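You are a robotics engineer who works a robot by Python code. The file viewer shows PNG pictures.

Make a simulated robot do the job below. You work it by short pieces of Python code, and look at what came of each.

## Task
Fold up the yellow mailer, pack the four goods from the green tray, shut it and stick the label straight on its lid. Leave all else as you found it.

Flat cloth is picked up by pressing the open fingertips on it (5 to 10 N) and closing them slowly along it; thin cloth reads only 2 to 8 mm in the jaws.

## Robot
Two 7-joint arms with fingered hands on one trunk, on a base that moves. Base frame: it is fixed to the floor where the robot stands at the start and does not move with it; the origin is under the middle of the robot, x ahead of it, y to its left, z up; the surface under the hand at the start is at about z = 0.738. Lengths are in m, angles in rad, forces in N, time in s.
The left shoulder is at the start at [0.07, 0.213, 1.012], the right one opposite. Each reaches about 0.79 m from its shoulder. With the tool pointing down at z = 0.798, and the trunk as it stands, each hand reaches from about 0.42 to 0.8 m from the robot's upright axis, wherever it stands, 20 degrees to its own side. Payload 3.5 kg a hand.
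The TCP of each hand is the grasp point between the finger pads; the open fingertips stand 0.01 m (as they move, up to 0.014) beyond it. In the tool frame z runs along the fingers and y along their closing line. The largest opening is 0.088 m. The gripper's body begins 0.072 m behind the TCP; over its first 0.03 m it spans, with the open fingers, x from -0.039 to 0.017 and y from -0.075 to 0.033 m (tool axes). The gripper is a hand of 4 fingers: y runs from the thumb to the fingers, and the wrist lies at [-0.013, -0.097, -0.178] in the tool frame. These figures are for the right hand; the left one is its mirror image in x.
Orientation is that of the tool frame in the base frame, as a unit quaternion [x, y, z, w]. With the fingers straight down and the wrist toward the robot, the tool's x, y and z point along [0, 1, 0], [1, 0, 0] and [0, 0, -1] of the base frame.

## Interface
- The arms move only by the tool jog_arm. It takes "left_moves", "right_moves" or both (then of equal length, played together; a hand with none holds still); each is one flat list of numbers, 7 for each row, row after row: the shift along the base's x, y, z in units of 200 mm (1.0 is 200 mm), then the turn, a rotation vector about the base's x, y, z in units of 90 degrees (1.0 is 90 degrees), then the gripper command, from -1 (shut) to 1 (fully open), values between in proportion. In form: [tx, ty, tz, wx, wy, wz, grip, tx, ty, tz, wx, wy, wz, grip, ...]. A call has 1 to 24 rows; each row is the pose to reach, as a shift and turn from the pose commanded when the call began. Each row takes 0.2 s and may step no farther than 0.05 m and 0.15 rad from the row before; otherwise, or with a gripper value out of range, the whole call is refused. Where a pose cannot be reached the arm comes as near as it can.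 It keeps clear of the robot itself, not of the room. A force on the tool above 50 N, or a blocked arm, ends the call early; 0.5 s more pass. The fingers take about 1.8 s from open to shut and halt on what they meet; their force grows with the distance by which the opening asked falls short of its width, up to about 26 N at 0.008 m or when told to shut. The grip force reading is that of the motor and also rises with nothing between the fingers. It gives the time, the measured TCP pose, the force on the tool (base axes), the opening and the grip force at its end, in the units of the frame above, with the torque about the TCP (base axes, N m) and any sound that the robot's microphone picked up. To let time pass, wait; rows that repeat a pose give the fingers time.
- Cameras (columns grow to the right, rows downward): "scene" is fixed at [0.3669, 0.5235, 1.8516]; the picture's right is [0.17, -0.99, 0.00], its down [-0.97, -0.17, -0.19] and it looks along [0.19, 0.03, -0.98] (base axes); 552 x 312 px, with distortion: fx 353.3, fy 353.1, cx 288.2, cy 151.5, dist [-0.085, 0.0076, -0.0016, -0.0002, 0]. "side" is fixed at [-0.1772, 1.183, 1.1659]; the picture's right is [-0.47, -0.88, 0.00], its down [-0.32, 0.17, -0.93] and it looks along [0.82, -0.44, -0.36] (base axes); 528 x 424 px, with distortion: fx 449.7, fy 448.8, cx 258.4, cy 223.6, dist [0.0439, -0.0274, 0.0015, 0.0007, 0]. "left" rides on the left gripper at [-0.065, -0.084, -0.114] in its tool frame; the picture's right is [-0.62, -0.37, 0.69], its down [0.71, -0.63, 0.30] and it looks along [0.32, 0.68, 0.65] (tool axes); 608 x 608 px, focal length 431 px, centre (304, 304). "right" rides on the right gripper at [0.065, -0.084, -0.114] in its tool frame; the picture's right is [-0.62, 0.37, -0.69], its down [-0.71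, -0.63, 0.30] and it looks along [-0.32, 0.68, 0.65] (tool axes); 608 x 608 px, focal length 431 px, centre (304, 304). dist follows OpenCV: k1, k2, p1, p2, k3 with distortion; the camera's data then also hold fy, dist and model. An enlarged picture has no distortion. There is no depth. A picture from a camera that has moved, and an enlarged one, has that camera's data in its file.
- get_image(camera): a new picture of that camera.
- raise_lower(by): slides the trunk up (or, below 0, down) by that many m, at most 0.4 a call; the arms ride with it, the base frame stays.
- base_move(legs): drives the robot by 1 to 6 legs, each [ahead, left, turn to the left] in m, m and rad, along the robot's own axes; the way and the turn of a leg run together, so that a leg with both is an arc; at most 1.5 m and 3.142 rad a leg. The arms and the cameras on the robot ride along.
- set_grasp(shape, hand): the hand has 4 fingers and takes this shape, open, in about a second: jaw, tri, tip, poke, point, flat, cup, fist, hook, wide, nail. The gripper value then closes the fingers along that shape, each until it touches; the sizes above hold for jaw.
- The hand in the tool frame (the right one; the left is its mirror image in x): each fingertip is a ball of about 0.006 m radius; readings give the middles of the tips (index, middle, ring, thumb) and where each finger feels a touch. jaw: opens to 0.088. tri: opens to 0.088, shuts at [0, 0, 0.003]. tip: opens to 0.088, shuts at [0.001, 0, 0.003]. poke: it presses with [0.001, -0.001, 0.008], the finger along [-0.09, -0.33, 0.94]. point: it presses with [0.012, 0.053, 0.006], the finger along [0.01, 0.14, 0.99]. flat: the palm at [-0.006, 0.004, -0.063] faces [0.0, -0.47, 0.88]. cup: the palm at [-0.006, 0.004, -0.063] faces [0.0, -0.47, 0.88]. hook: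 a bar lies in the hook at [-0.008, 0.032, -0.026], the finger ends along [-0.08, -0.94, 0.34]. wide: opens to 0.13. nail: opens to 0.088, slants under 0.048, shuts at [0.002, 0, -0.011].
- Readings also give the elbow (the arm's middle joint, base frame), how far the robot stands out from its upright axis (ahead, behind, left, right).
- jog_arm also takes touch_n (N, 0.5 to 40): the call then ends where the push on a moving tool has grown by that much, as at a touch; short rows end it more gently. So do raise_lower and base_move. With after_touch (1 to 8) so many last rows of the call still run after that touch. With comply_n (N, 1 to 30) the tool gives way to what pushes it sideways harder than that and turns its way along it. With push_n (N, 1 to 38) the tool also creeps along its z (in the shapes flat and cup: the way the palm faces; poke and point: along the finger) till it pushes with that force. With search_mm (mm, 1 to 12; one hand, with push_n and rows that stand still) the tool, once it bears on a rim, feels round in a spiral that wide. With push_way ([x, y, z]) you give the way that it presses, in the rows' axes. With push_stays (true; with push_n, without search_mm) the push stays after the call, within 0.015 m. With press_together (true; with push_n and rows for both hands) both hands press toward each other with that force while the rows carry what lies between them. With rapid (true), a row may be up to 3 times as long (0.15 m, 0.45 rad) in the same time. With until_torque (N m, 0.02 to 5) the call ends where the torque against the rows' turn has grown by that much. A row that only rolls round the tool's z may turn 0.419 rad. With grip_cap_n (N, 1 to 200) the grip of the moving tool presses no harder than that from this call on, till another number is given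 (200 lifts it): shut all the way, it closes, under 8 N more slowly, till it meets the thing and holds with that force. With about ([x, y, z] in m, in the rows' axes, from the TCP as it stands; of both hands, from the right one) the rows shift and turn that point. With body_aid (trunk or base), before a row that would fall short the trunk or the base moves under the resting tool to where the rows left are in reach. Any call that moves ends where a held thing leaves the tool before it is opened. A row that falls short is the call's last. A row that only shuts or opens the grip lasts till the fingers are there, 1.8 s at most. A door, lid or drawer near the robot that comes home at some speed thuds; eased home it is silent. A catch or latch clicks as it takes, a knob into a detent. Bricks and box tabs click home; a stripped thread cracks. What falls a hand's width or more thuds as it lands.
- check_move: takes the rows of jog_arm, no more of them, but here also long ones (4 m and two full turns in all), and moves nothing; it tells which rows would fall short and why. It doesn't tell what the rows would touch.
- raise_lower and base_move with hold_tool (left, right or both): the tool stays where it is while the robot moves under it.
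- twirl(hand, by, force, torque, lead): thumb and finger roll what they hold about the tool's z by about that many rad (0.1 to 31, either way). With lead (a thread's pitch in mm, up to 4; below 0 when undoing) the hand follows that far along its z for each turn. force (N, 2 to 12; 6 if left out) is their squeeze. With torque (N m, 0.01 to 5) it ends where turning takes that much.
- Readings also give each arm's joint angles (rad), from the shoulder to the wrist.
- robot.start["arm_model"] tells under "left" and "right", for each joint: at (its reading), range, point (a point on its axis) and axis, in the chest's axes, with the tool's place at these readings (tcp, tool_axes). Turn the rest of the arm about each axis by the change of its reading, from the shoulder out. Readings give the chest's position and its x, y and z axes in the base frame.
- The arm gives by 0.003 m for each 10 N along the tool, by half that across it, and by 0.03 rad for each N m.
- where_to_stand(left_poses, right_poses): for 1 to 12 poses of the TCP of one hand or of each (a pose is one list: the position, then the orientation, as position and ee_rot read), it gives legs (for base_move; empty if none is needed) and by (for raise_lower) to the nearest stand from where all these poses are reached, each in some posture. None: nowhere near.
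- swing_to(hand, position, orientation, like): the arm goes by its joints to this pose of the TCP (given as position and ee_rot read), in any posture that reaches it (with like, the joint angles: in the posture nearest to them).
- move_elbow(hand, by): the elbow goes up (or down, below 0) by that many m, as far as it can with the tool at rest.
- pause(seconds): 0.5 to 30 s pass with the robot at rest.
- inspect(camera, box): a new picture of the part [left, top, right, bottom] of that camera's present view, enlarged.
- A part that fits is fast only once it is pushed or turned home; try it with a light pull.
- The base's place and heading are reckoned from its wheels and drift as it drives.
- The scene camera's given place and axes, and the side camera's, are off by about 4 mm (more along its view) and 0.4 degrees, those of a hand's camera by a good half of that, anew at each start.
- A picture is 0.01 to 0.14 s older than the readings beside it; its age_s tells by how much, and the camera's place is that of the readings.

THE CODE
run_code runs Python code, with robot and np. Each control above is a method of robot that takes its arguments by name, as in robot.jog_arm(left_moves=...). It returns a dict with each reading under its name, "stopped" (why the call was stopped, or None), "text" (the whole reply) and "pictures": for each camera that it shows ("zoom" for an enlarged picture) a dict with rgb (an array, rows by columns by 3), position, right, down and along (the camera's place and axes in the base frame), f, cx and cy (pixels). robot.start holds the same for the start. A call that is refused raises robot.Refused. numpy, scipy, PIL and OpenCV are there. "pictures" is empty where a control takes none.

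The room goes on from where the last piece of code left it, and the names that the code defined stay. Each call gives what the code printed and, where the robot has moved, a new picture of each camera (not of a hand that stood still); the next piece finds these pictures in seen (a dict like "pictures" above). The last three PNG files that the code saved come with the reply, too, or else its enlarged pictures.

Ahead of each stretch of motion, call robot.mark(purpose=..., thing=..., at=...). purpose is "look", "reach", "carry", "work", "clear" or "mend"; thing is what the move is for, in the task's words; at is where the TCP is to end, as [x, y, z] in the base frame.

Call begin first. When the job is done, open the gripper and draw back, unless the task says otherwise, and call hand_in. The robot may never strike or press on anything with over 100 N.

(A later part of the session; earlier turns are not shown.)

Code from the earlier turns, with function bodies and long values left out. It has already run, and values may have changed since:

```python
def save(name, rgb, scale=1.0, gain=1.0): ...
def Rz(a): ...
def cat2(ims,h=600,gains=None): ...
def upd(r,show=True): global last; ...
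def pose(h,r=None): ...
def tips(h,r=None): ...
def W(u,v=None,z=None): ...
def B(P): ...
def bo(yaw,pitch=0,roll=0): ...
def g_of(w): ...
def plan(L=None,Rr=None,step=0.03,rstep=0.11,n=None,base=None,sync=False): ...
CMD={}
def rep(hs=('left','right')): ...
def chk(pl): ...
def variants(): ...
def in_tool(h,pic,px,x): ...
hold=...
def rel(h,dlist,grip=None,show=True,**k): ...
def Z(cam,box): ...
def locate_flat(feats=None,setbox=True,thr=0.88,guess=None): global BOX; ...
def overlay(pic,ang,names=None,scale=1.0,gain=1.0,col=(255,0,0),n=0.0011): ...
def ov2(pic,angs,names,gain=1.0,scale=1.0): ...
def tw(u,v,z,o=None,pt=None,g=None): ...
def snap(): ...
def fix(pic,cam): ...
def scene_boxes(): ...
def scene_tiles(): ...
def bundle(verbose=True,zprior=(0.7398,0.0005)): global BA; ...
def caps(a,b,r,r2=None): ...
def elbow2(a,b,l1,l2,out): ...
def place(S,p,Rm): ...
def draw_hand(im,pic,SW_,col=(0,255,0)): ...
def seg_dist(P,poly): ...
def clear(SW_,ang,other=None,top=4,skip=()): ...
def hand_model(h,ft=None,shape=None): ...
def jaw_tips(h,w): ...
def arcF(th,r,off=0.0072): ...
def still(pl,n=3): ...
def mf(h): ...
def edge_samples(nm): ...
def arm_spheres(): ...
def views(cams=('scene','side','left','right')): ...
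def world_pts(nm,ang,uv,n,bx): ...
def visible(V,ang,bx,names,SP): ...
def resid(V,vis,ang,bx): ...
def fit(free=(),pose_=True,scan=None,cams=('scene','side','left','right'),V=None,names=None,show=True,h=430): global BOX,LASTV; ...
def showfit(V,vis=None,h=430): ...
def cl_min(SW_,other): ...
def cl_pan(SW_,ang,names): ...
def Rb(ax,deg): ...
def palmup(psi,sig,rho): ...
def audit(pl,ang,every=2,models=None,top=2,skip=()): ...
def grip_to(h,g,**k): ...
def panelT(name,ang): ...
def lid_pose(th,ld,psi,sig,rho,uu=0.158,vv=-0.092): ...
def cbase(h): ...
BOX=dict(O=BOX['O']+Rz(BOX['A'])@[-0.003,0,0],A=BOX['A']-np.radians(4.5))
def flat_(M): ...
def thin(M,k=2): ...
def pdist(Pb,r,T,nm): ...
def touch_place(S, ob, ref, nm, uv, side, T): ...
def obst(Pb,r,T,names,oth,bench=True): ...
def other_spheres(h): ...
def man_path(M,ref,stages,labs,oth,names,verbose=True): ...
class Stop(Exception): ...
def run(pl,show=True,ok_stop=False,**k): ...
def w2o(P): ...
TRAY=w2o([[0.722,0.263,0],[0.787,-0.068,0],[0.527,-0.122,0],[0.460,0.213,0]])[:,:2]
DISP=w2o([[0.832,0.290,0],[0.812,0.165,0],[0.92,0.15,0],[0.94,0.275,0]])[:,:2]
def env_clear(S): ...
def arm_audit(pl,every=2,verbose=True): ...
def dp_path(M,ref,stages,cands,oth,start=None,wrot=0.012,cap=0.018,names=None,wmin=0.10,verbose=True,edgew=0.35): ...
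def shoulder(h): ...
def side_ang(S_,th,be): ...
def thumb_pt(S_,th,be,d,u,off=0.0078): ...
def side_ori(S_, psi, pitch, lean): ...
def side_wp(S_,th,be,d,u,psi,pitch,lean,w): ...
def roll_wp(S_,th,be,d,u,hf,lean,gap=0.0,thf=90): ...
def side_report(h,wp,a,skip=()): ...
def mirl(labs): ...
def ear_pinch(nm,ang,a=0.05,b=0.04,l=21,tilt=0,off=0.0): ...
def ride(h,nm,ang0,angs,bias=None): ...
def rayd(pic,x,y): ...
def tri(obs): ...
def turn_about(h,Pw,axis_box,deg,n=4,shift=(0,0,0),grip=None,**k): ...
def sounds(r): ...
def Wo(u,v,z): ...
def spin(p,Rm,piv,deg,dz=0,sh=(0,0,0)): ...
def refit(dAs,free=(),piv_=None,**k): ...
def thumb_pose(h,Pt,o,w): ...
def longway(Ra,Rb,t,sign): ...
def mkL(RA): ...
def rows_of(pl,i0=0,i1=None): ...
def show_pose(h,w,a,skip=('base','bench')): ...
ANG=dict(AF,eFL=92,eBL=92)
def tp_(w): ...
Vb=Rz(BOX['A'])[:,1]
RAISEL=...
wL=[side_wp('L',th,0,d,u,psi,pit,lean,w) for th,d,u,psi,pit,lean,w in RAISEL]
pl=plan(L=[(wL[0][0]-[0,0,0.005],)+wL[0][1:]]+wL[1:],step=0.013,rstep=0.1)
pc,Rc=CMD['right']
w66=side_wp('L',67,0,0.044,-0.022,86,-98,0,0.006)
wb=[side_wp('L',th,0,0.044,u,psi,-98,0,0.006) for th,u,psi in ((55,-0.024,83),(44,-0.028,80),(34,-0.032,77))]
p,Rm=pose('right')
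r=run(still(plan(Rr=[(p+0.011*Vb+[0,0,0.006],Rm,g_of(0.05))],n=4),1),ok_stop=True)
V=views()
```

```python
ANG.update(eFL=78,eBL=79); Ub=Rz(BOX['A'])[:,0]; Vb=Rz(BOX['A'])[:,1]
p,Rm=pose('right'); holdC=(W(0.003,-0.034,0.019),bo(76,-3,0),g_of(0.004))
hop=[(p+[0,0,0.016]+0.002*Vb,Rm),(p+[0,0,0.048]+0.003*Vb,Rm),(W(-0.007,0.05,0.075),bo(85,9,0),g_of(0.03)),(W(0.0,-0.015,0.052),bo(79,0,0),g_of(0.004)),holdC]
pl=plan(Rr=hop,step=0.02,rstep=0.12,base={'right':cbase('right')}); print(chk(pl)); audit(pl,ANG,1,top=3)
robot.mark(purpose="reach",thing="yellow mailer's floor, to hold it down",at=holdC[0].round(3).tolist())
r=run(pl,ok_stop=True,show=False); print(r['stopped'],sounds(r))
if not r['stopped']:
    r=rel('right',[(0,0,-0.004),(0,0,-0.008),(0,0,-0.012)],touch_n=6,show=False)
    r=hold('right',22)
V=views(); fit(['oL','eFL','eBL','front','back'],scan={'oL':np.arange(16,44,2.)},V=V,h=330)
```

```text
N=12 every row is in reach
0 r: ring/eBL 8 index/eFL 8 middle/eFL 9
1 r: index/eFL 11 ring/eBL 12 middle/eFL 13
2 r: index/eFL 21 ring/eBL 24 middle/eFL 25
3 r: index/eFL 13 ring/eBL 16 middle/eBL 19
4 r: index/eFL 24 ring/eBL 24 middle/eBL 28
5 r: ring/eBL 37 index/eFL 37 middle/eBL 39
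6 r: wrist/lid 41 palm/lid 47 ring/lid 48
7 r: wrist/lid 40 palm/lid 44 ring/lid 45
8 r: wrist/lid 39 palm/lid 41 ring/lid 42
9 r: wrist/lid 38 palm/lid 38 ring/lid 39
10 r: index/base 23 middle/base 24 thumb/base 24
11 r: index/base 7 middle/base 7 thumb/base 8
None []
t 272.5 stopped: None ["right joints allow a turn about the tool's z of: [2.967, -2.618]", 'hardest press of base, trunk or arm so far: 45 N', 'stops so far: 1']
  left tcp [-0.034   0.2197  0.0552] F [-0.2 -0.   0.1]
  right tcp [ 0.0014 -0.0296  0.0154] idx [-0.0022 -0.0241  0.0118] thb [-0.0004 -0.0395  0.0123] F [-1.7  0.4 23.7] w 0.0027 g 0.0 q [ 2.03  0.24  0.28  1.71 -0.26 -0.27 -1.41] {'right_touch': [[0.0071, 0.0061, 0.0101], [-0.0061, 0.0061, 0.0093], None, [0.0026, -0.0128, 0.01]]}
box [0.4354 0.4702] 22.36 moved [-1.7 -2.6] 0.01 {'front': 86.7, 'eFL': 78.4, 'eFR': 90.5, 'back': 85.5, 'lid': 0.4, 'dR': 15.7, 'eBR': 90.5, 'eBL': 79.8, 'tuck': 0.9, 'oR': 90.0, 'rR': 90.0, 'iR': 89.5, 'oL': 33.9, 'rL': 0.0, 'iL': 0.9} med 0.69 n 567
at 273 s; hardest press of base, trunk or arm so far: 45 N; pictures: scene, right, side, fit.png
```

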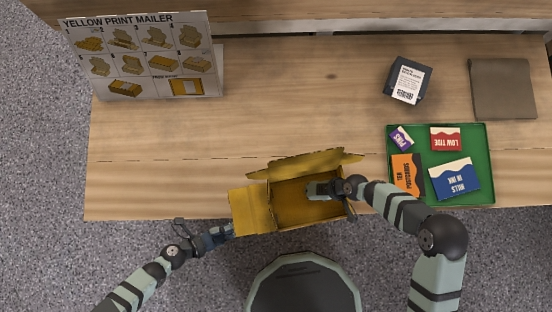

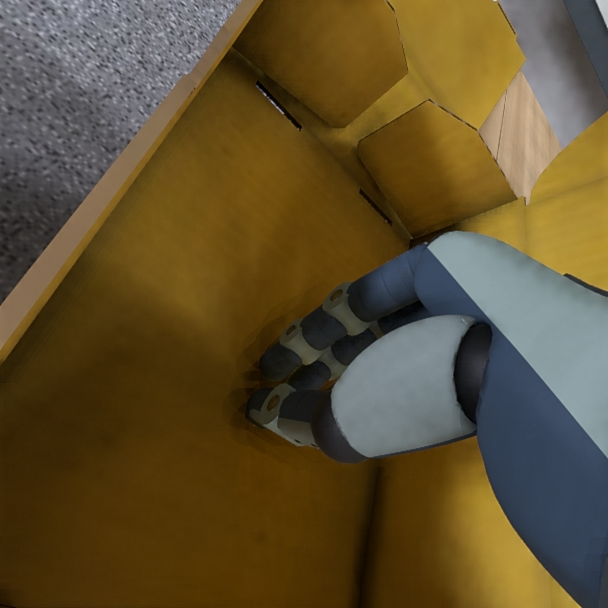

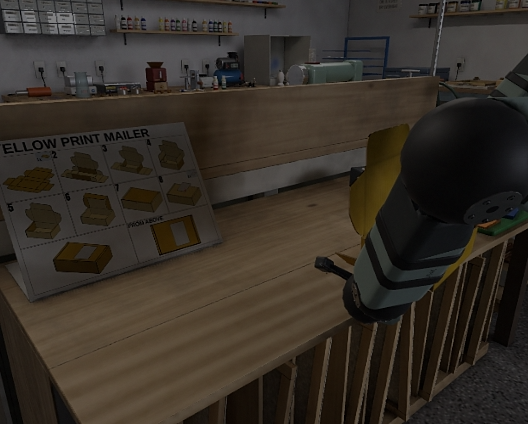

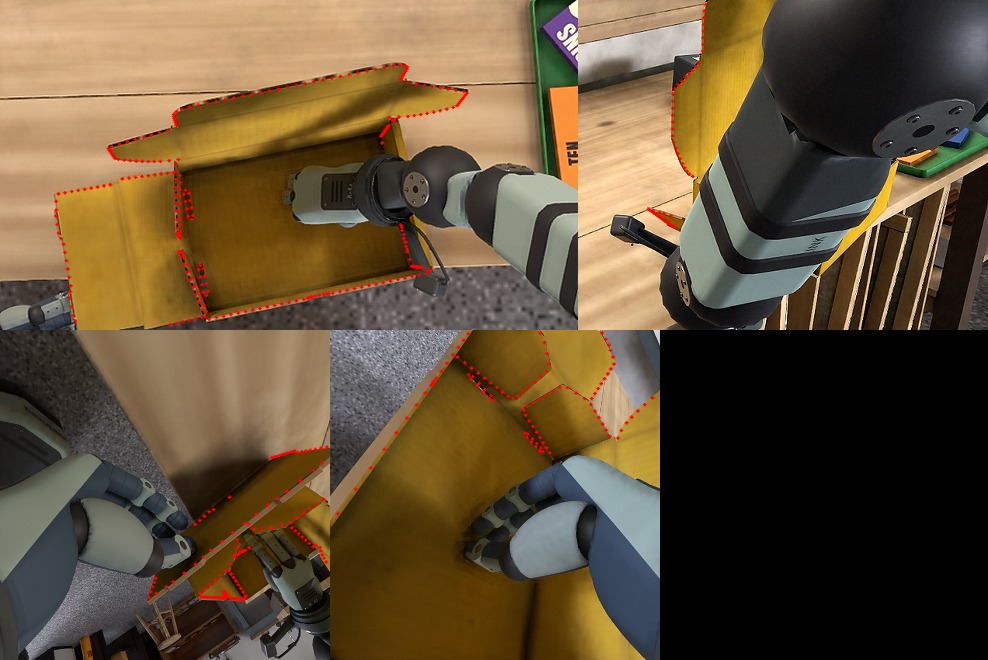

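```python
RAISEL=[(46,0.045,-0.029,80,-98,0,0.02),(60,0.045,-0.022,87,-99,0,0.042),(74,0.045,-0.02,90,-96,0,0.064),(87,0.045,-0.02,90,-87,0,0.076)]
wL=[side_wp('L',th,0,d,u,psi,pit,lean,w) for th,d,u,psi,pit,lean,w in RAISEL]
for w,r_ in zip(wL,RAISEL): print(r_[0],side_report('left',w,dict(ANG,**side_ang('L',r_[0],0)),skip=('eFL','eBL')))
pl=plan(L=wL,n=12); print(chk(pl))
robot.mark(purpose="work",thing="yellow mailer: raise the left side wall",at=wL[-1][0].round(3).tolist())
r=run(still(pl,2),ok_stop=True); print(B(tips('left')).round(4))
ANG.update(oL=84,iL=5,eFL=88,eBL=88); V=views(); fit(['oL','iL','eFL','eBL','front','back'],scan={'oL':np.arange(60,96,2.)},V=V,h=330)
```

```text
46 thumb/iL 1 middle/iL 18 ring/iL 19 index/bench 20 index/iL 20 middle/rL 24 | env 20 bench
60 thumb/iL 1 index/bench 18 middle/rL 20 middle/oL 20 index/rL 20 index/oL 20 | env 18 bench
74 thumb/iL 1 index/oL 13 middle/oL 14 middle/bench 16 ring/oL 17 index/bench 17 | env 16 bench
87 thumb/iL 1 index/oL 9 middle/oL 10 ring/oL 13 middle/bench 19 index/bench 20 | env 19 bench
N=12 every row is in reach
t 276.6 stopped: None ["left joints allow a turn about the tool's z of: [3.142, -3.142]", 'hardest press of base, trunk or arm so far: 45 N', 'stops so far: 1']
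  left tcp [-0.0194  0.1328  0.076 ] idx [-0.0146  0.1325  0.0319] thb [-0.0196  0.128   0.1209] F [0.8 1.  1.4] w 0.0764 g 0.0 q [ 1.96  0.73  0.49  1.94 -0.1  -0.35  1.28] {'left_touch': [None, None, None, [-0.0006, -0.0479, 0.0078]]}
  right tcp [ 0.0045 -0.0266  0.012 ] F [ 0.5  3.5 22.1]
[[-0.0146  0.1325  0.0319]
 [-0.0289  0.1313  0.0319]
 [-0.0418  0.1357  0.0311]
 [-0.0196  0.128   0.1209]]
box [0.4359 0.4706] 22.33 moved [0.6 0.1] -0.03 {'front': 86.2, 'eFL': 86.9, 'eFR': 90.5, 'back': 84.0, 'lid': 0.4, 'dR': 15.7, 'eBR': 90.5, 'eBL': 86.7, 'tuck': 0.9, 'oR': 90.0, 'rR': 90.0, 'iR': 89.5, 'oL': 83.7, 'rL': 0.0, 'iL': 11.0} med 0.66 n 528
at 277 s; hardest press of base, trunk or arm so far: 45 N; pictures: scene, left, side, fit.png
```

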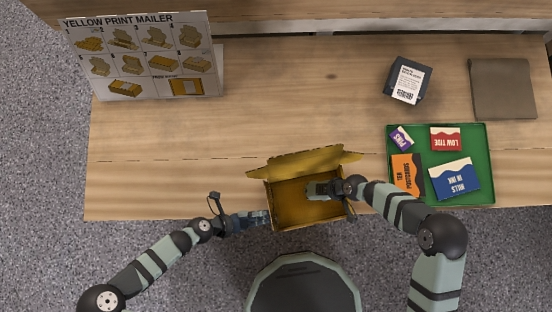

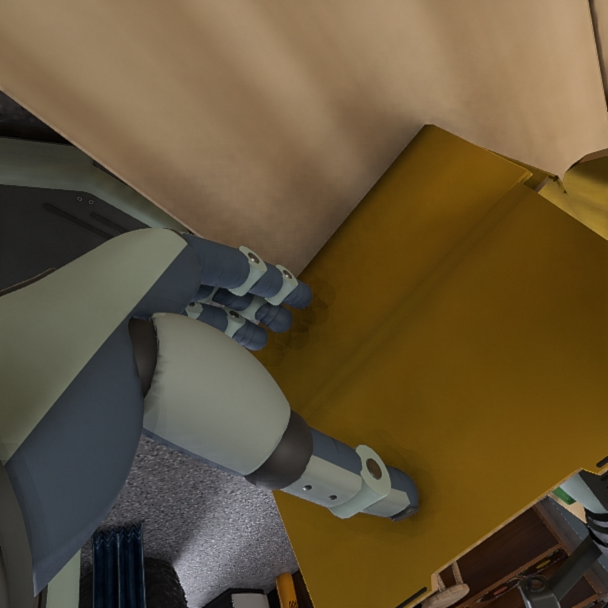

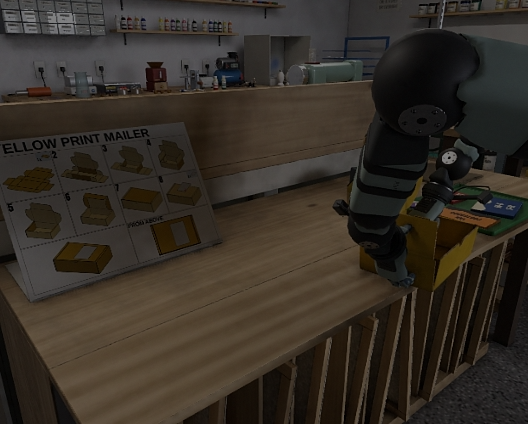

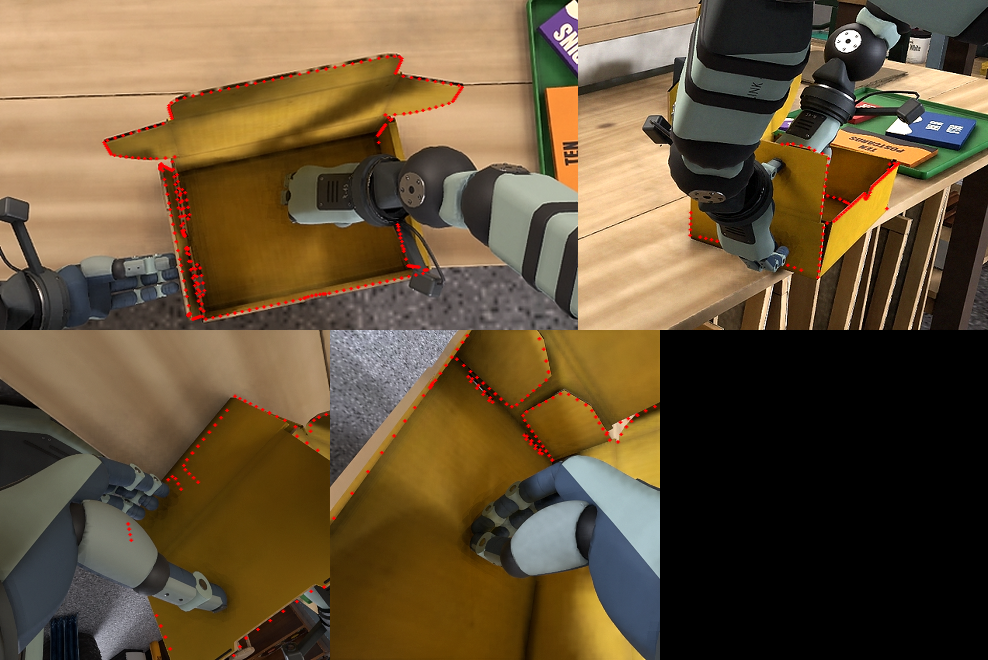

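```python
ROLLL=[(88,14,0.045,0.035,0,0.001),(90,28,0.046,0.038,0,0.0005),(90,48,0.047,0.04,3,0),(90,70,0.047,0.04,6,0),(90,92,0.046,0.036,8,0),(90,120,.046,.031,10,0),(90,138,.046,.027,10,0),(90,153,.046,.023,10,0)]
wOL=[roll_wp('L',th,be,d,-0.018,hf,lean,gap)[0] for th,be,d,hf,lean,gap in ROLLL]
for w,r_ in zip(wOL,ROLLL): print(r_[1],side_report('left',w,dict(ANG,**side_ang('L',r_[0],r_[1])),skip=('eFL','eBL','oL','iL','rL','base','bench')))
pl=plan(L=wOL,step=0.009,rstep=0.085); s=chk(pl); print(s)
if 'short' not in s:
    robot.mark(purpose="work",thing="yellow mailer: roll the left inner wall over",at=wOL[-1][0].round(3).tolist())
    r=run(still(pl,2),ok_stop=True); print(B(tips('left')).round(4),mf('left'),sounds(r))
    ANG.update(oL=90,rL=80,iL=72,eFL=90,eBL=90); V=views(); fit(['rL','iL','front','back'],scan={'iL':np.arange(30,90,4.)},V=V,h=330)
```

```text
14 ring/front 31 middle/front 44 index/front 58 cam/dL 63 palm/front 73 thumb/front 74 | env 22 bench
28 ring/front 31 cam/dL 41 middle/front 44 index/front 58 palm/front 67 thumb/front 73 | env 28 bench
48 ring/front 35 cam/dL 39 middle/front 48 index/front 61 cam/lid 62 palm/front 62 | env 33 bench
70 ring/front 37 cam/dL 44 cam/lid 45 cam/tuck 45 middle/front 50 palm/front 54 | env 34 bench
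92 ring/front 36 cam/tuck 45 cam/lid 46 palm/front 46 cam/dL 47 thumb/o-index 48 | env 30 bench
120 ring/front 34 palm/front 34 middle/front 48 thumb/o-index 49 thumb/front 49 cam/lid 49 | env 25 bench
138 palm/front 29 ring/front 32 thumb/front 45 middle/front 46 cam/lid 48 cam/tuck 51 | env 21 bench
153 palm/front 25 ring/front 31 thumb/front 42 middle/front 45 cam/lid 47 wrist/front 51 | env 17 bench
N=17 every row is in reach
t 281.6 stopped: None ["left joints allow a turn about the tool's z of: [0.0, -1.92]", 'hardest press of base, trunk or arm so far: 45 N', 'stops so far: 1']
  left tcp [-0.019   0.0992  0.0329] idx [-0.0116  0.1189  0.0255] thb [-0.018   0.0799  0.0356] F [-0.4  1.1  0.7] w 0.0295 g 2.1 q [ 2.1  -0.35  0.68  1.67  0.95 -0.42  1.92] {'left_touch': [[-0.0057, 0.0155, 0.0049], [0.0089, 0.0152, 0.0044], None, [0.0001, -0.0141, 0.0026]]}
  right tcp [ 0.0042 -0.027   0.012 ] F [-0.2  4.  20.6]
[[-0.0116  0.1189  0.0255]
 [-0.0264  0.1192  0.024 ]
 [-0.041   0.1232  0.0233]
 [-0.018   0.0799  0.0356]] [0.59 0.23 1.27] []
box [0.4349 0.4697] 22.45 moved [-1.2 -0.4] 0.12 {'front': 87.5, 'eFL': 90.0, 'eFR': 90.5, 'back': 84.5, 'lid': 0.4, 'dR': 15.7, 'eBR': 90.5, 'eBL': 90.0, 'tuck': 0.9, 'oR': 90.0, 'rR': 90.0, 'iR': 89.5, 'oL': 90.0, 'rL': 81.4, 'iL': 69.3} med 0.59 n 385
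at 282 s; hardest press of base, trunk or arm so far: 45 N; pictures: scene, left, side, fit.png
```

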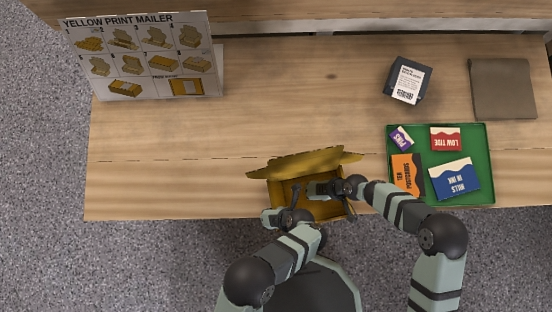

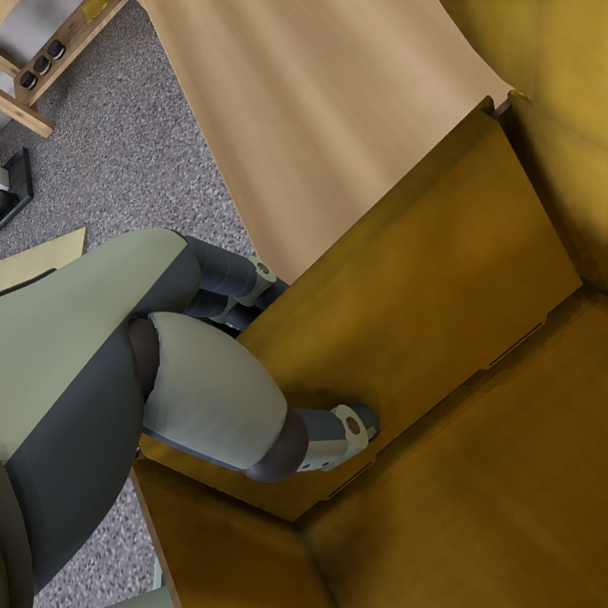

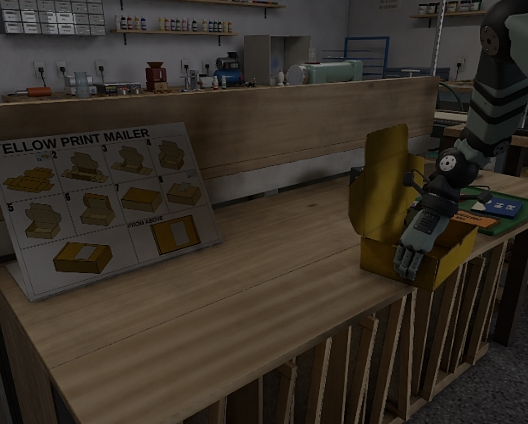

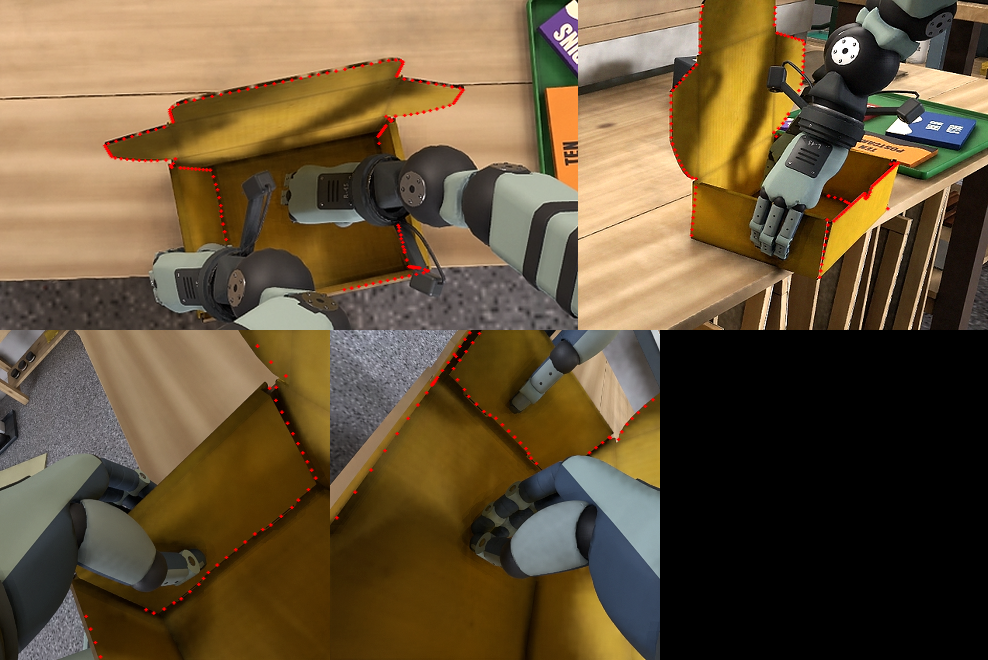

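```python
Ub=Rz(BOX['A'])[:,0]; Vb=Rz(BOX['A'])[:,1]
p,Rm=pose('left')
wq=[(p+0.006*Vb+[0,0,0.0005],Rm,g_of(0.016)),(p+0.0112*Vb+[0,0,0.002],Rm,g_of(0.004))]
pl=plan(L=wq,n=6); s=chk(pl); print(s)
robot.mark(purpose="work",thing="yellow mailer: press the left inner wall's tabs into their slots",at=wq[-1][0].round(3).tolist())
pl=still(pl,4); pl['left']['G'][-4:]=-1
r=run(pl,ok_stop=True); print(B(tips('left')).round(4),mf('left'),sounds(r))
save('a.png',cat2([Z('left',[400,240,608,420])['rgb'],Z('right',[230,20,430,270])['rgb']],600,gains=[2.2,2]))
```

```text
N=6 every row is in reach
t 284.2 stopped: None ["left joints allow a turn about the tool's z of: [0.524, -2.094]", 'hardest press of base, trunk or arm so far: 45 N', 'stops so far: 1']
  left tcp [-0.0159  0.1062  0.0333] idx [-0.0105  0.1178  0.0285] thb [-0.0148  0.0932  0.0343] F [ 0.7 -7.9 -1.4] w 0.0167 g 26.2 q [ 2.06 -0.27  0.74  1.69  1.05 -0.36  1.87] {'left_touch': [[-0.0033, 0.0098, 0.0034], [0.0099, 0.0094, 0.0031], [0.0226, 0.0087, -0.0006], [-0.0017, -0.0098, 0.0013]]}
  right tcp [ 0.0053 -0.0267  0.012 ] F [-1.2  5.5 21.1]
[[-0.0105  0.1178  0.0285]
 [-0.0243  0.1193  0.0265]
 [-0.0384  0.1191  0.0273]
 [-0.0148  0.0932  0.0343]] [ 1.31 -8.25 -2.23] []
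at 284 s; hardest press of base, trunk or arm so far: 45 N; pictures: scene, left, side, a.png
```

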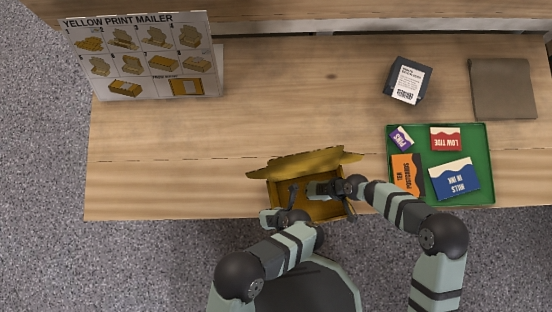

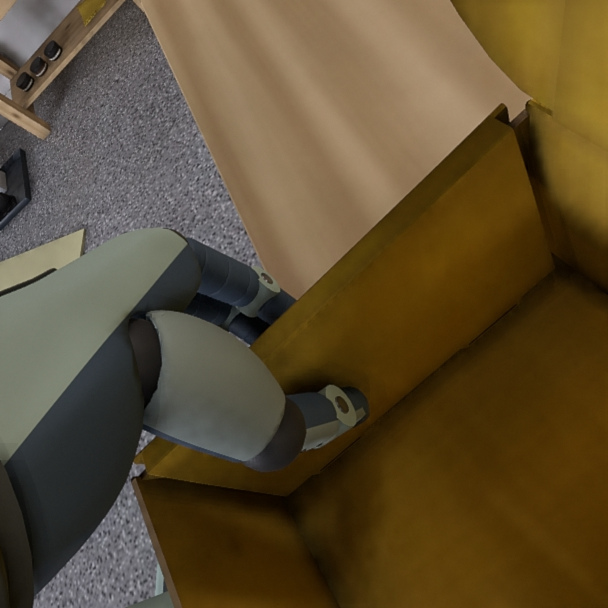

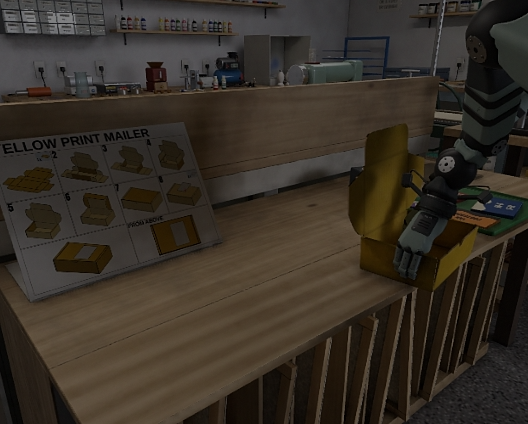

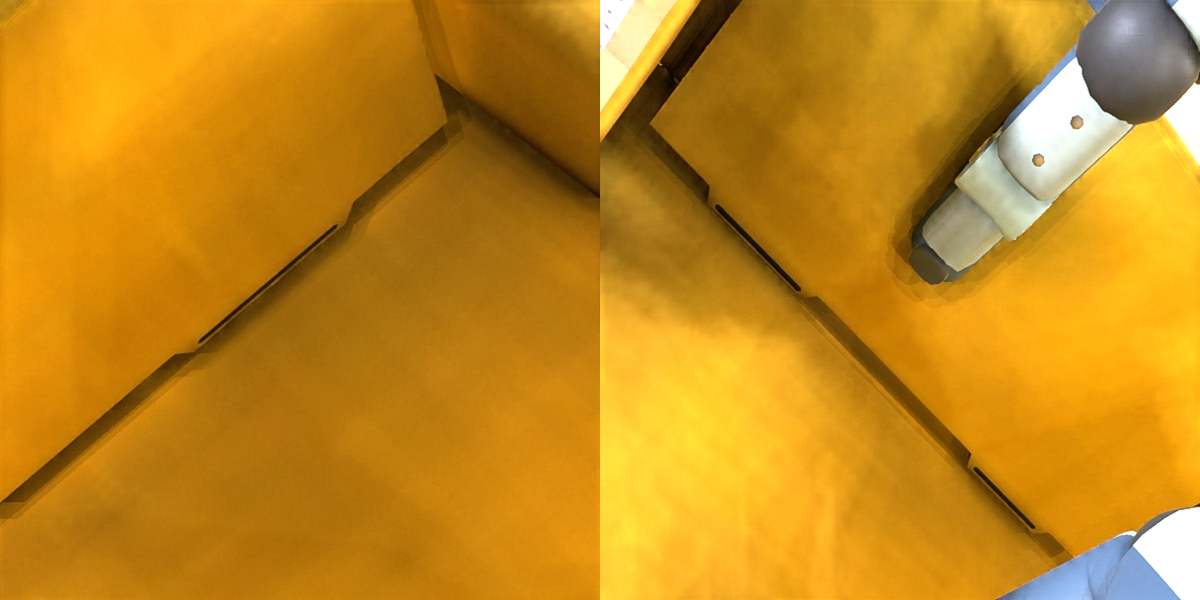

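```python
r=turn_about('left',tips('left')[1],(1,0,0),-7,n=4,shift=(0,-0.001,0.002)); print(sounds(r),B(tips('left')).round(4),mf('left'))
r=robot.jog_arm(left_moves=[0,0,0,0,0,0,-1]*3); upd(r,False); rep(['left']); print(sounds(r),B(tips('left')).round(4))
save('a.png',cat2([Z('left',[400,220,608,400])['rgb'],Z('right',[230,20,430,270])['rgb']],600,gains=[2.2,2]))
```

```text
t 285.7 stopped: None ["left joints allow a turn about the tool's z of: [1.571, -2.094]", 'hardest press of base, trunk or arm so far: 45 N', 'stops so far: 1']
  left tcp [-0.0166  0.1113  0.0336] idx [-0.013   0.1199  0.0296] thb [-0.0159  0.103   0.0356] F [ 2.  -4.7 -7.2] w 0.0119 g 25.8 q [ 2.08 -0.15  0.76  1.79  0.97 -0.27  1.89] {'left_touch': [[-0.003, 0.0069, 0.0031], [0.0107, 0.0078, 0.0058], [0.0229, 0.0061, 0.0001], [-0.0012, -0.0041, 0.0]]}
  right tcp [ 0.0052 -0.0266  0.012 ] F [-1.3  4.3 22.2]
[] [[-0.013   0.1199  0.0296]
 [-0.024   0.1212  0.026 ]
 [-0.0387  0.1207  0.0271]
 [-0.0159  0.103   0.0356]] [ 2.4  -4.39 -7.8 ]
t 286.4 stopped: None ["left joints allow a turn about the tool's z of: [1.571, -2.094]", 'hardest press of base, trunk or arm so far: 45 N', 'stops so far: 1']
  left tcp [-0.0166  0.1113  0.0336] idx [-0.0132  0.12    0.0292] thb [-0.0159  0.103   0.0356] F [ 1.5 -4.6 -8. ] w 0.0118 g 26.1 q [ 2.08 -0.15  0.76  1.79  0.97 -0.27  1.89] {'left_touch': [[-0.0022, 0.0068, 0.0037], [0.0096, 0.0082, 0.0066], [0.024, 0.0055, -0.0004], [-0.0014, -0.005, 0.0003]]}
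  right tcp [ 0.0052 -0.0266  0.012 ] F [-1.1  4.7 22.5]
[] [[-0.0132  0.12    0.0292]
 [-0.024   0.1212  0.0261]
 [-0.0387  0.1207  0.0271]
 [-0.0159  0.103   0.0356]]
at 286 s; hardest press of base, trunk or arm so far: 45 N; pictures: scene, left, side, a.png
```

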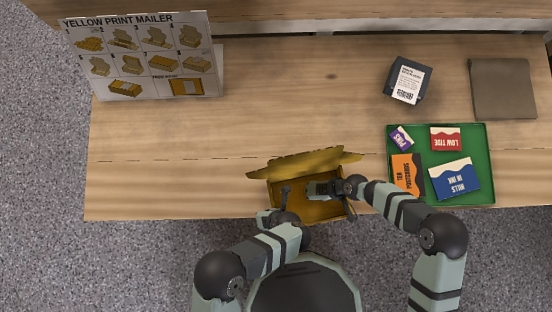

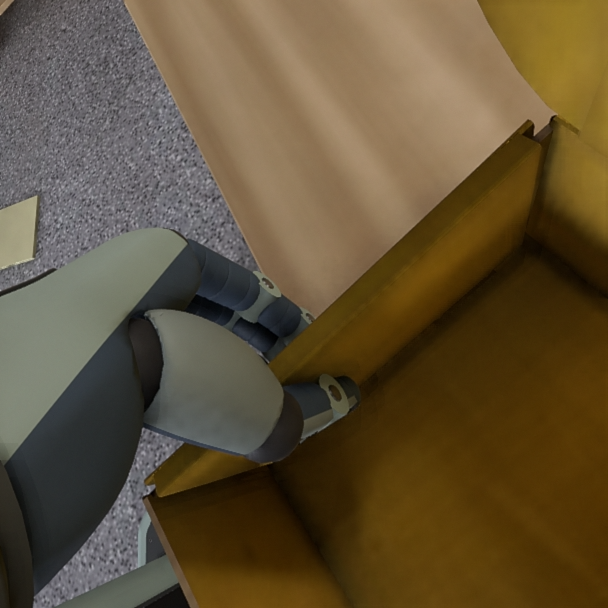

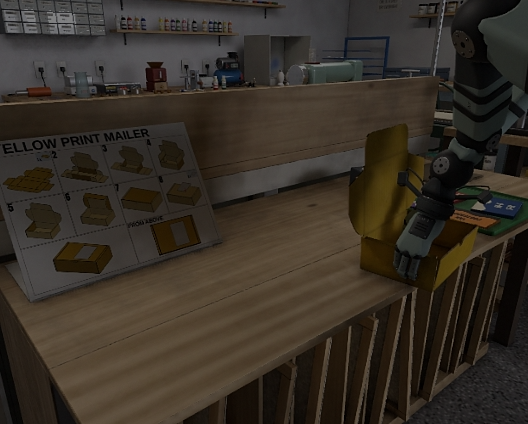

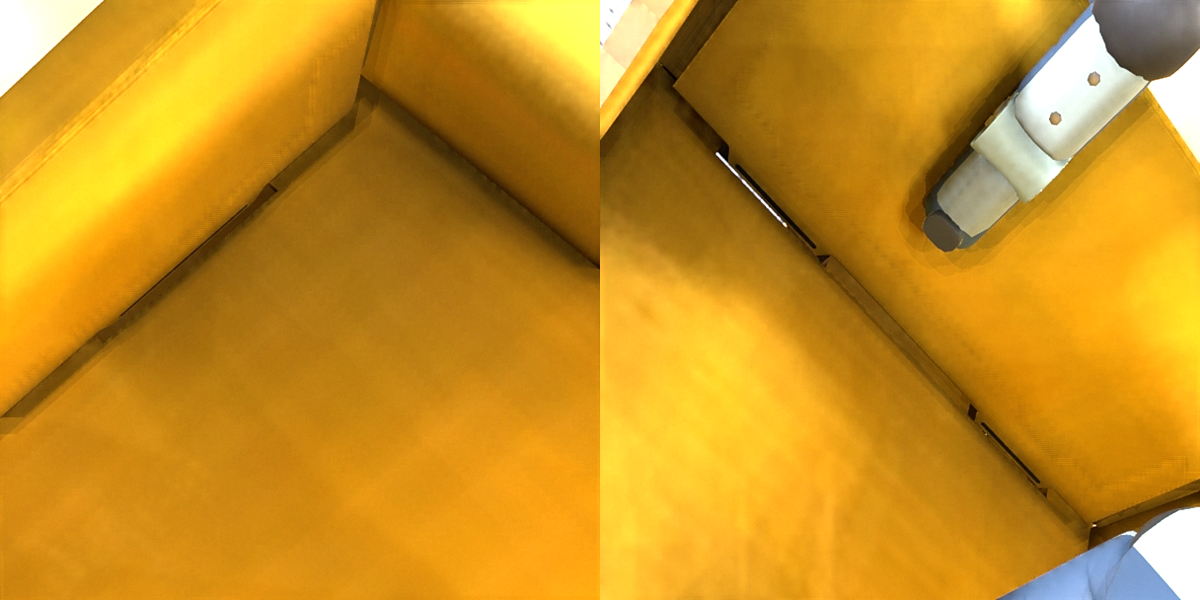

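```python
r=turn_about('left',tips('left')[1],(1,0,0),7,n=5,shift=(0,-0.002,-0.009)); print(sounds(r),B(tips('left')).round(4),mf('left'))
save('a.png',cat2([Z('left',[400,220,608,400])['rgb'],Z('right',[230,20,430,270])['rgb']],600,gains=[2.2,2]))
```

```text
t 288.0 stopped: None ["left joints allow a turn about the tool's z of: [0.698, -2.094]", 'hardest press of base, trunk or arm so far: 45 N', 'stops so far: 1']
  left tcp [-0.0175  0.1101  0.0315] idx [-0.0135  0.1182  0.0275] thb [-0.0168  0.1017  0.0325] F [ 3.2  0.6 10.5] w 0.0118 g 26.0 q [ 2.04 -0.26  0.76  1.68  1.09 -0.34  1.87] {'left_touch': [[-0.0027, 0.0058, 0.0018], [0.0074, 0.006, 0.0031], [0.0234, 0.0043, 0.0001], [-0.0007, -0.0038, -0.0005]]}
  right tcp [ 0.005  -0.0267  0.012 ] F [-0.6  3.9 22. ]
[] [[-0.0135  0.1182  0.0275]
 [-0.0249  0.1194  0.0272]
 [-0.0398  0.1202  0.0256]
 [-0.0168  0.1017  0.0325]] [ 2.6   0.53 10.78]
at 288 s; hardest press of base, trunk or arm so far: 45 N; pictures: scene, left, side, a.png
```

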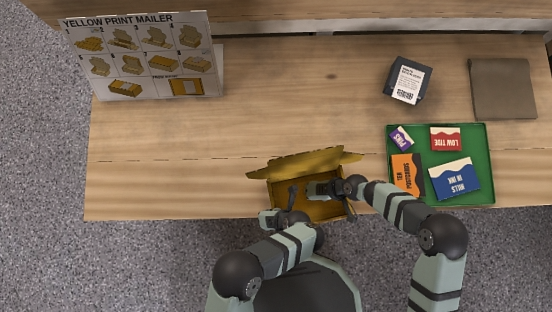

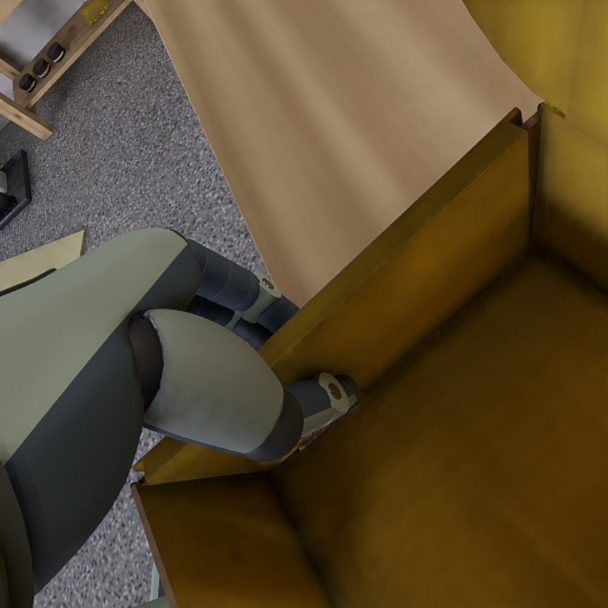

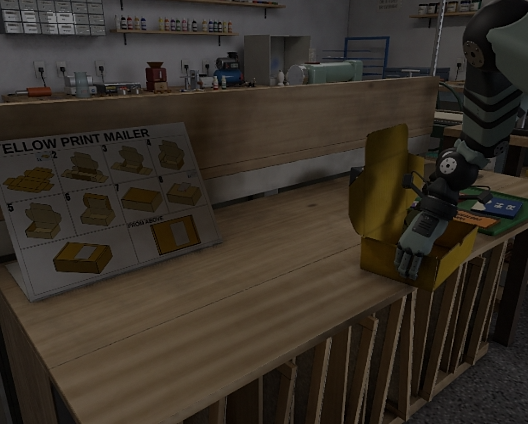

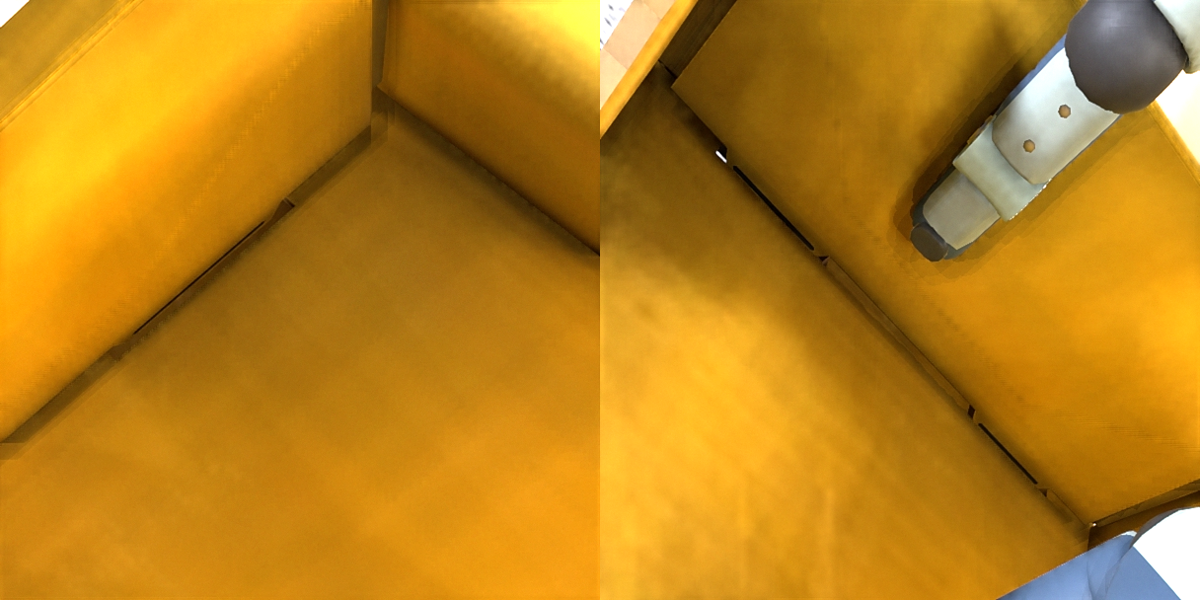

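```python
r=turn_about('left',tips('left')[1],(1,0,0),4,n=4,shift=(0,0.0005,-0.005)); print(sounds(r),B(tips('left')).round(4),mf('left'))
save('a.png',cat2([Z('left',[400,220,608,400])['rgb'],Z('right',[230,20,430,270])['rgb'],Z('left',[450,80,590,220])['rgb']],500,gains=[2.2,2,2]))
```

```text
t 289.3 stopped: None ["left joints allow a turn about the tool's z of: [0.524, -2.094]", 'heard: click, click', 'hardest press of base, trunk or arm so far: 45 N', 'stops so far: 1']
  left tcp [-0.0158  0.1099  0.0302] idx [-0.0118  0.1182  0.0268] thb [-0.0146  0.1022  0.0299] F [-0.3 -2.1 19. ] w 0.012 g 25.8 q [ 1.99 -0.3   0.77  1.6   1.19 -0.36  1.82] {'left_touch': [[-0.0029, 0.0063, 0.0015], [0.0074, 0.0054, 0.0023], [0.022, 0.0042, -0.0006], [-0.0007, -0.0045, -0.0002]]}
  right tcp [ 0.005  -0.0268  0.012 ] F [ 0.1  5.3 22.2]
['heard: click, click'] [[-0.0118  0.1182  0.0268]
 [-0.0236  0.1184  0.0277]
 [-0.0372  0.1191  0.0264]
 [-0.0146  0.1022  0.0299]] [-0.61 -1.29 18.14]
at 289 s; hardest press of base, trunk or arm so far: 45 N; pictures: scene, left, side, a.png
```

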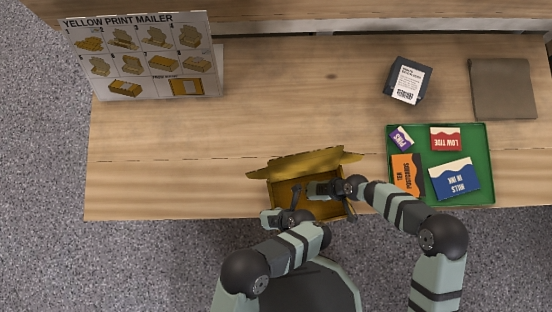

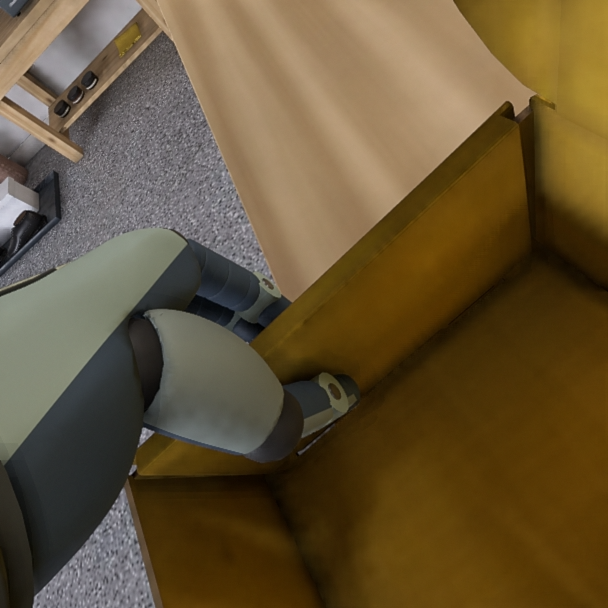

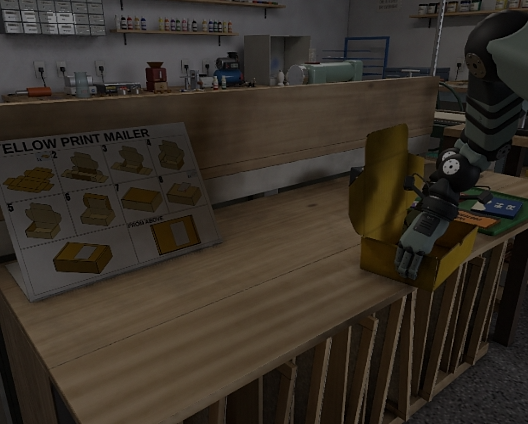

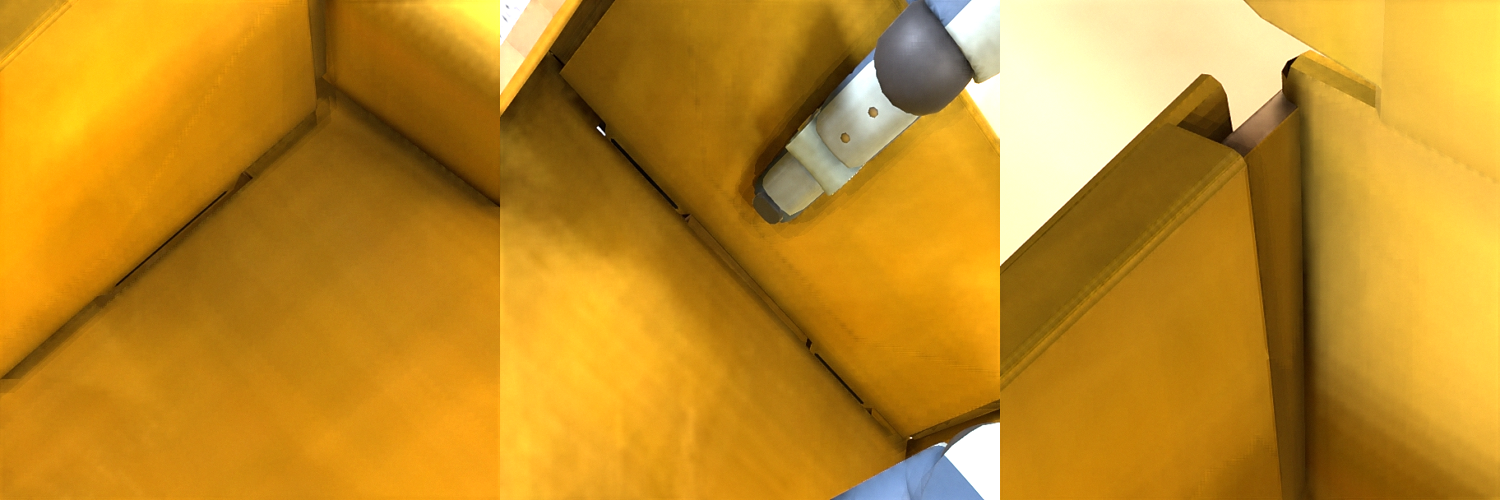

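```python
ANG.update(oL=90,rL=90,iL=90); V=views(); fit(['front','back','lid'],V=V,show=False)
tz=Z('scene',[380,112,504,218]); ts=Z('side',[400,170,528,250])
print(tz['rgb'].shape,ts['rgb'].shape)
save('a.png',tz['rgb'],scale=2.2,gain=1.1); save('b.png',ts['rgb'],scale=2.2,gain=2.6)
print(TRAY,DISP)
```

```text
box [0.4347 0.4702] 22.43 moved [-0.   0.5] -0.02 {'front': 86.9, 'eFL': 90.0, 'eFR': 90.5, 'back': 84.5, 'lid': 0.5, 'dR': 15.7, 'eBR': 90.5, 'eBL': 90.0, 'tuck': 0.9, 'oR': 90.0, 'rR': 90.0, 'iR': 89.5, 'oL': 90.0, 'rL': 90.0, 'iL': 90.0} med 0.63 n 415
(315, 552, 3) (425, 528, 3)
[[ 0.7237  0.2669]
 [ 0.7944 -0.0629]
 [ 0.5353 -0.1213]
 [ 0.4626  0.2125]] [[0.8332 0.2958]
 [0.8154 0.1705]
 [0.9236 0.1574]
 [0.9414 0.2827]]
at 289 s; hardest press of base, trunk or arm so far: 45 N; pictures: a.png, b.png
```

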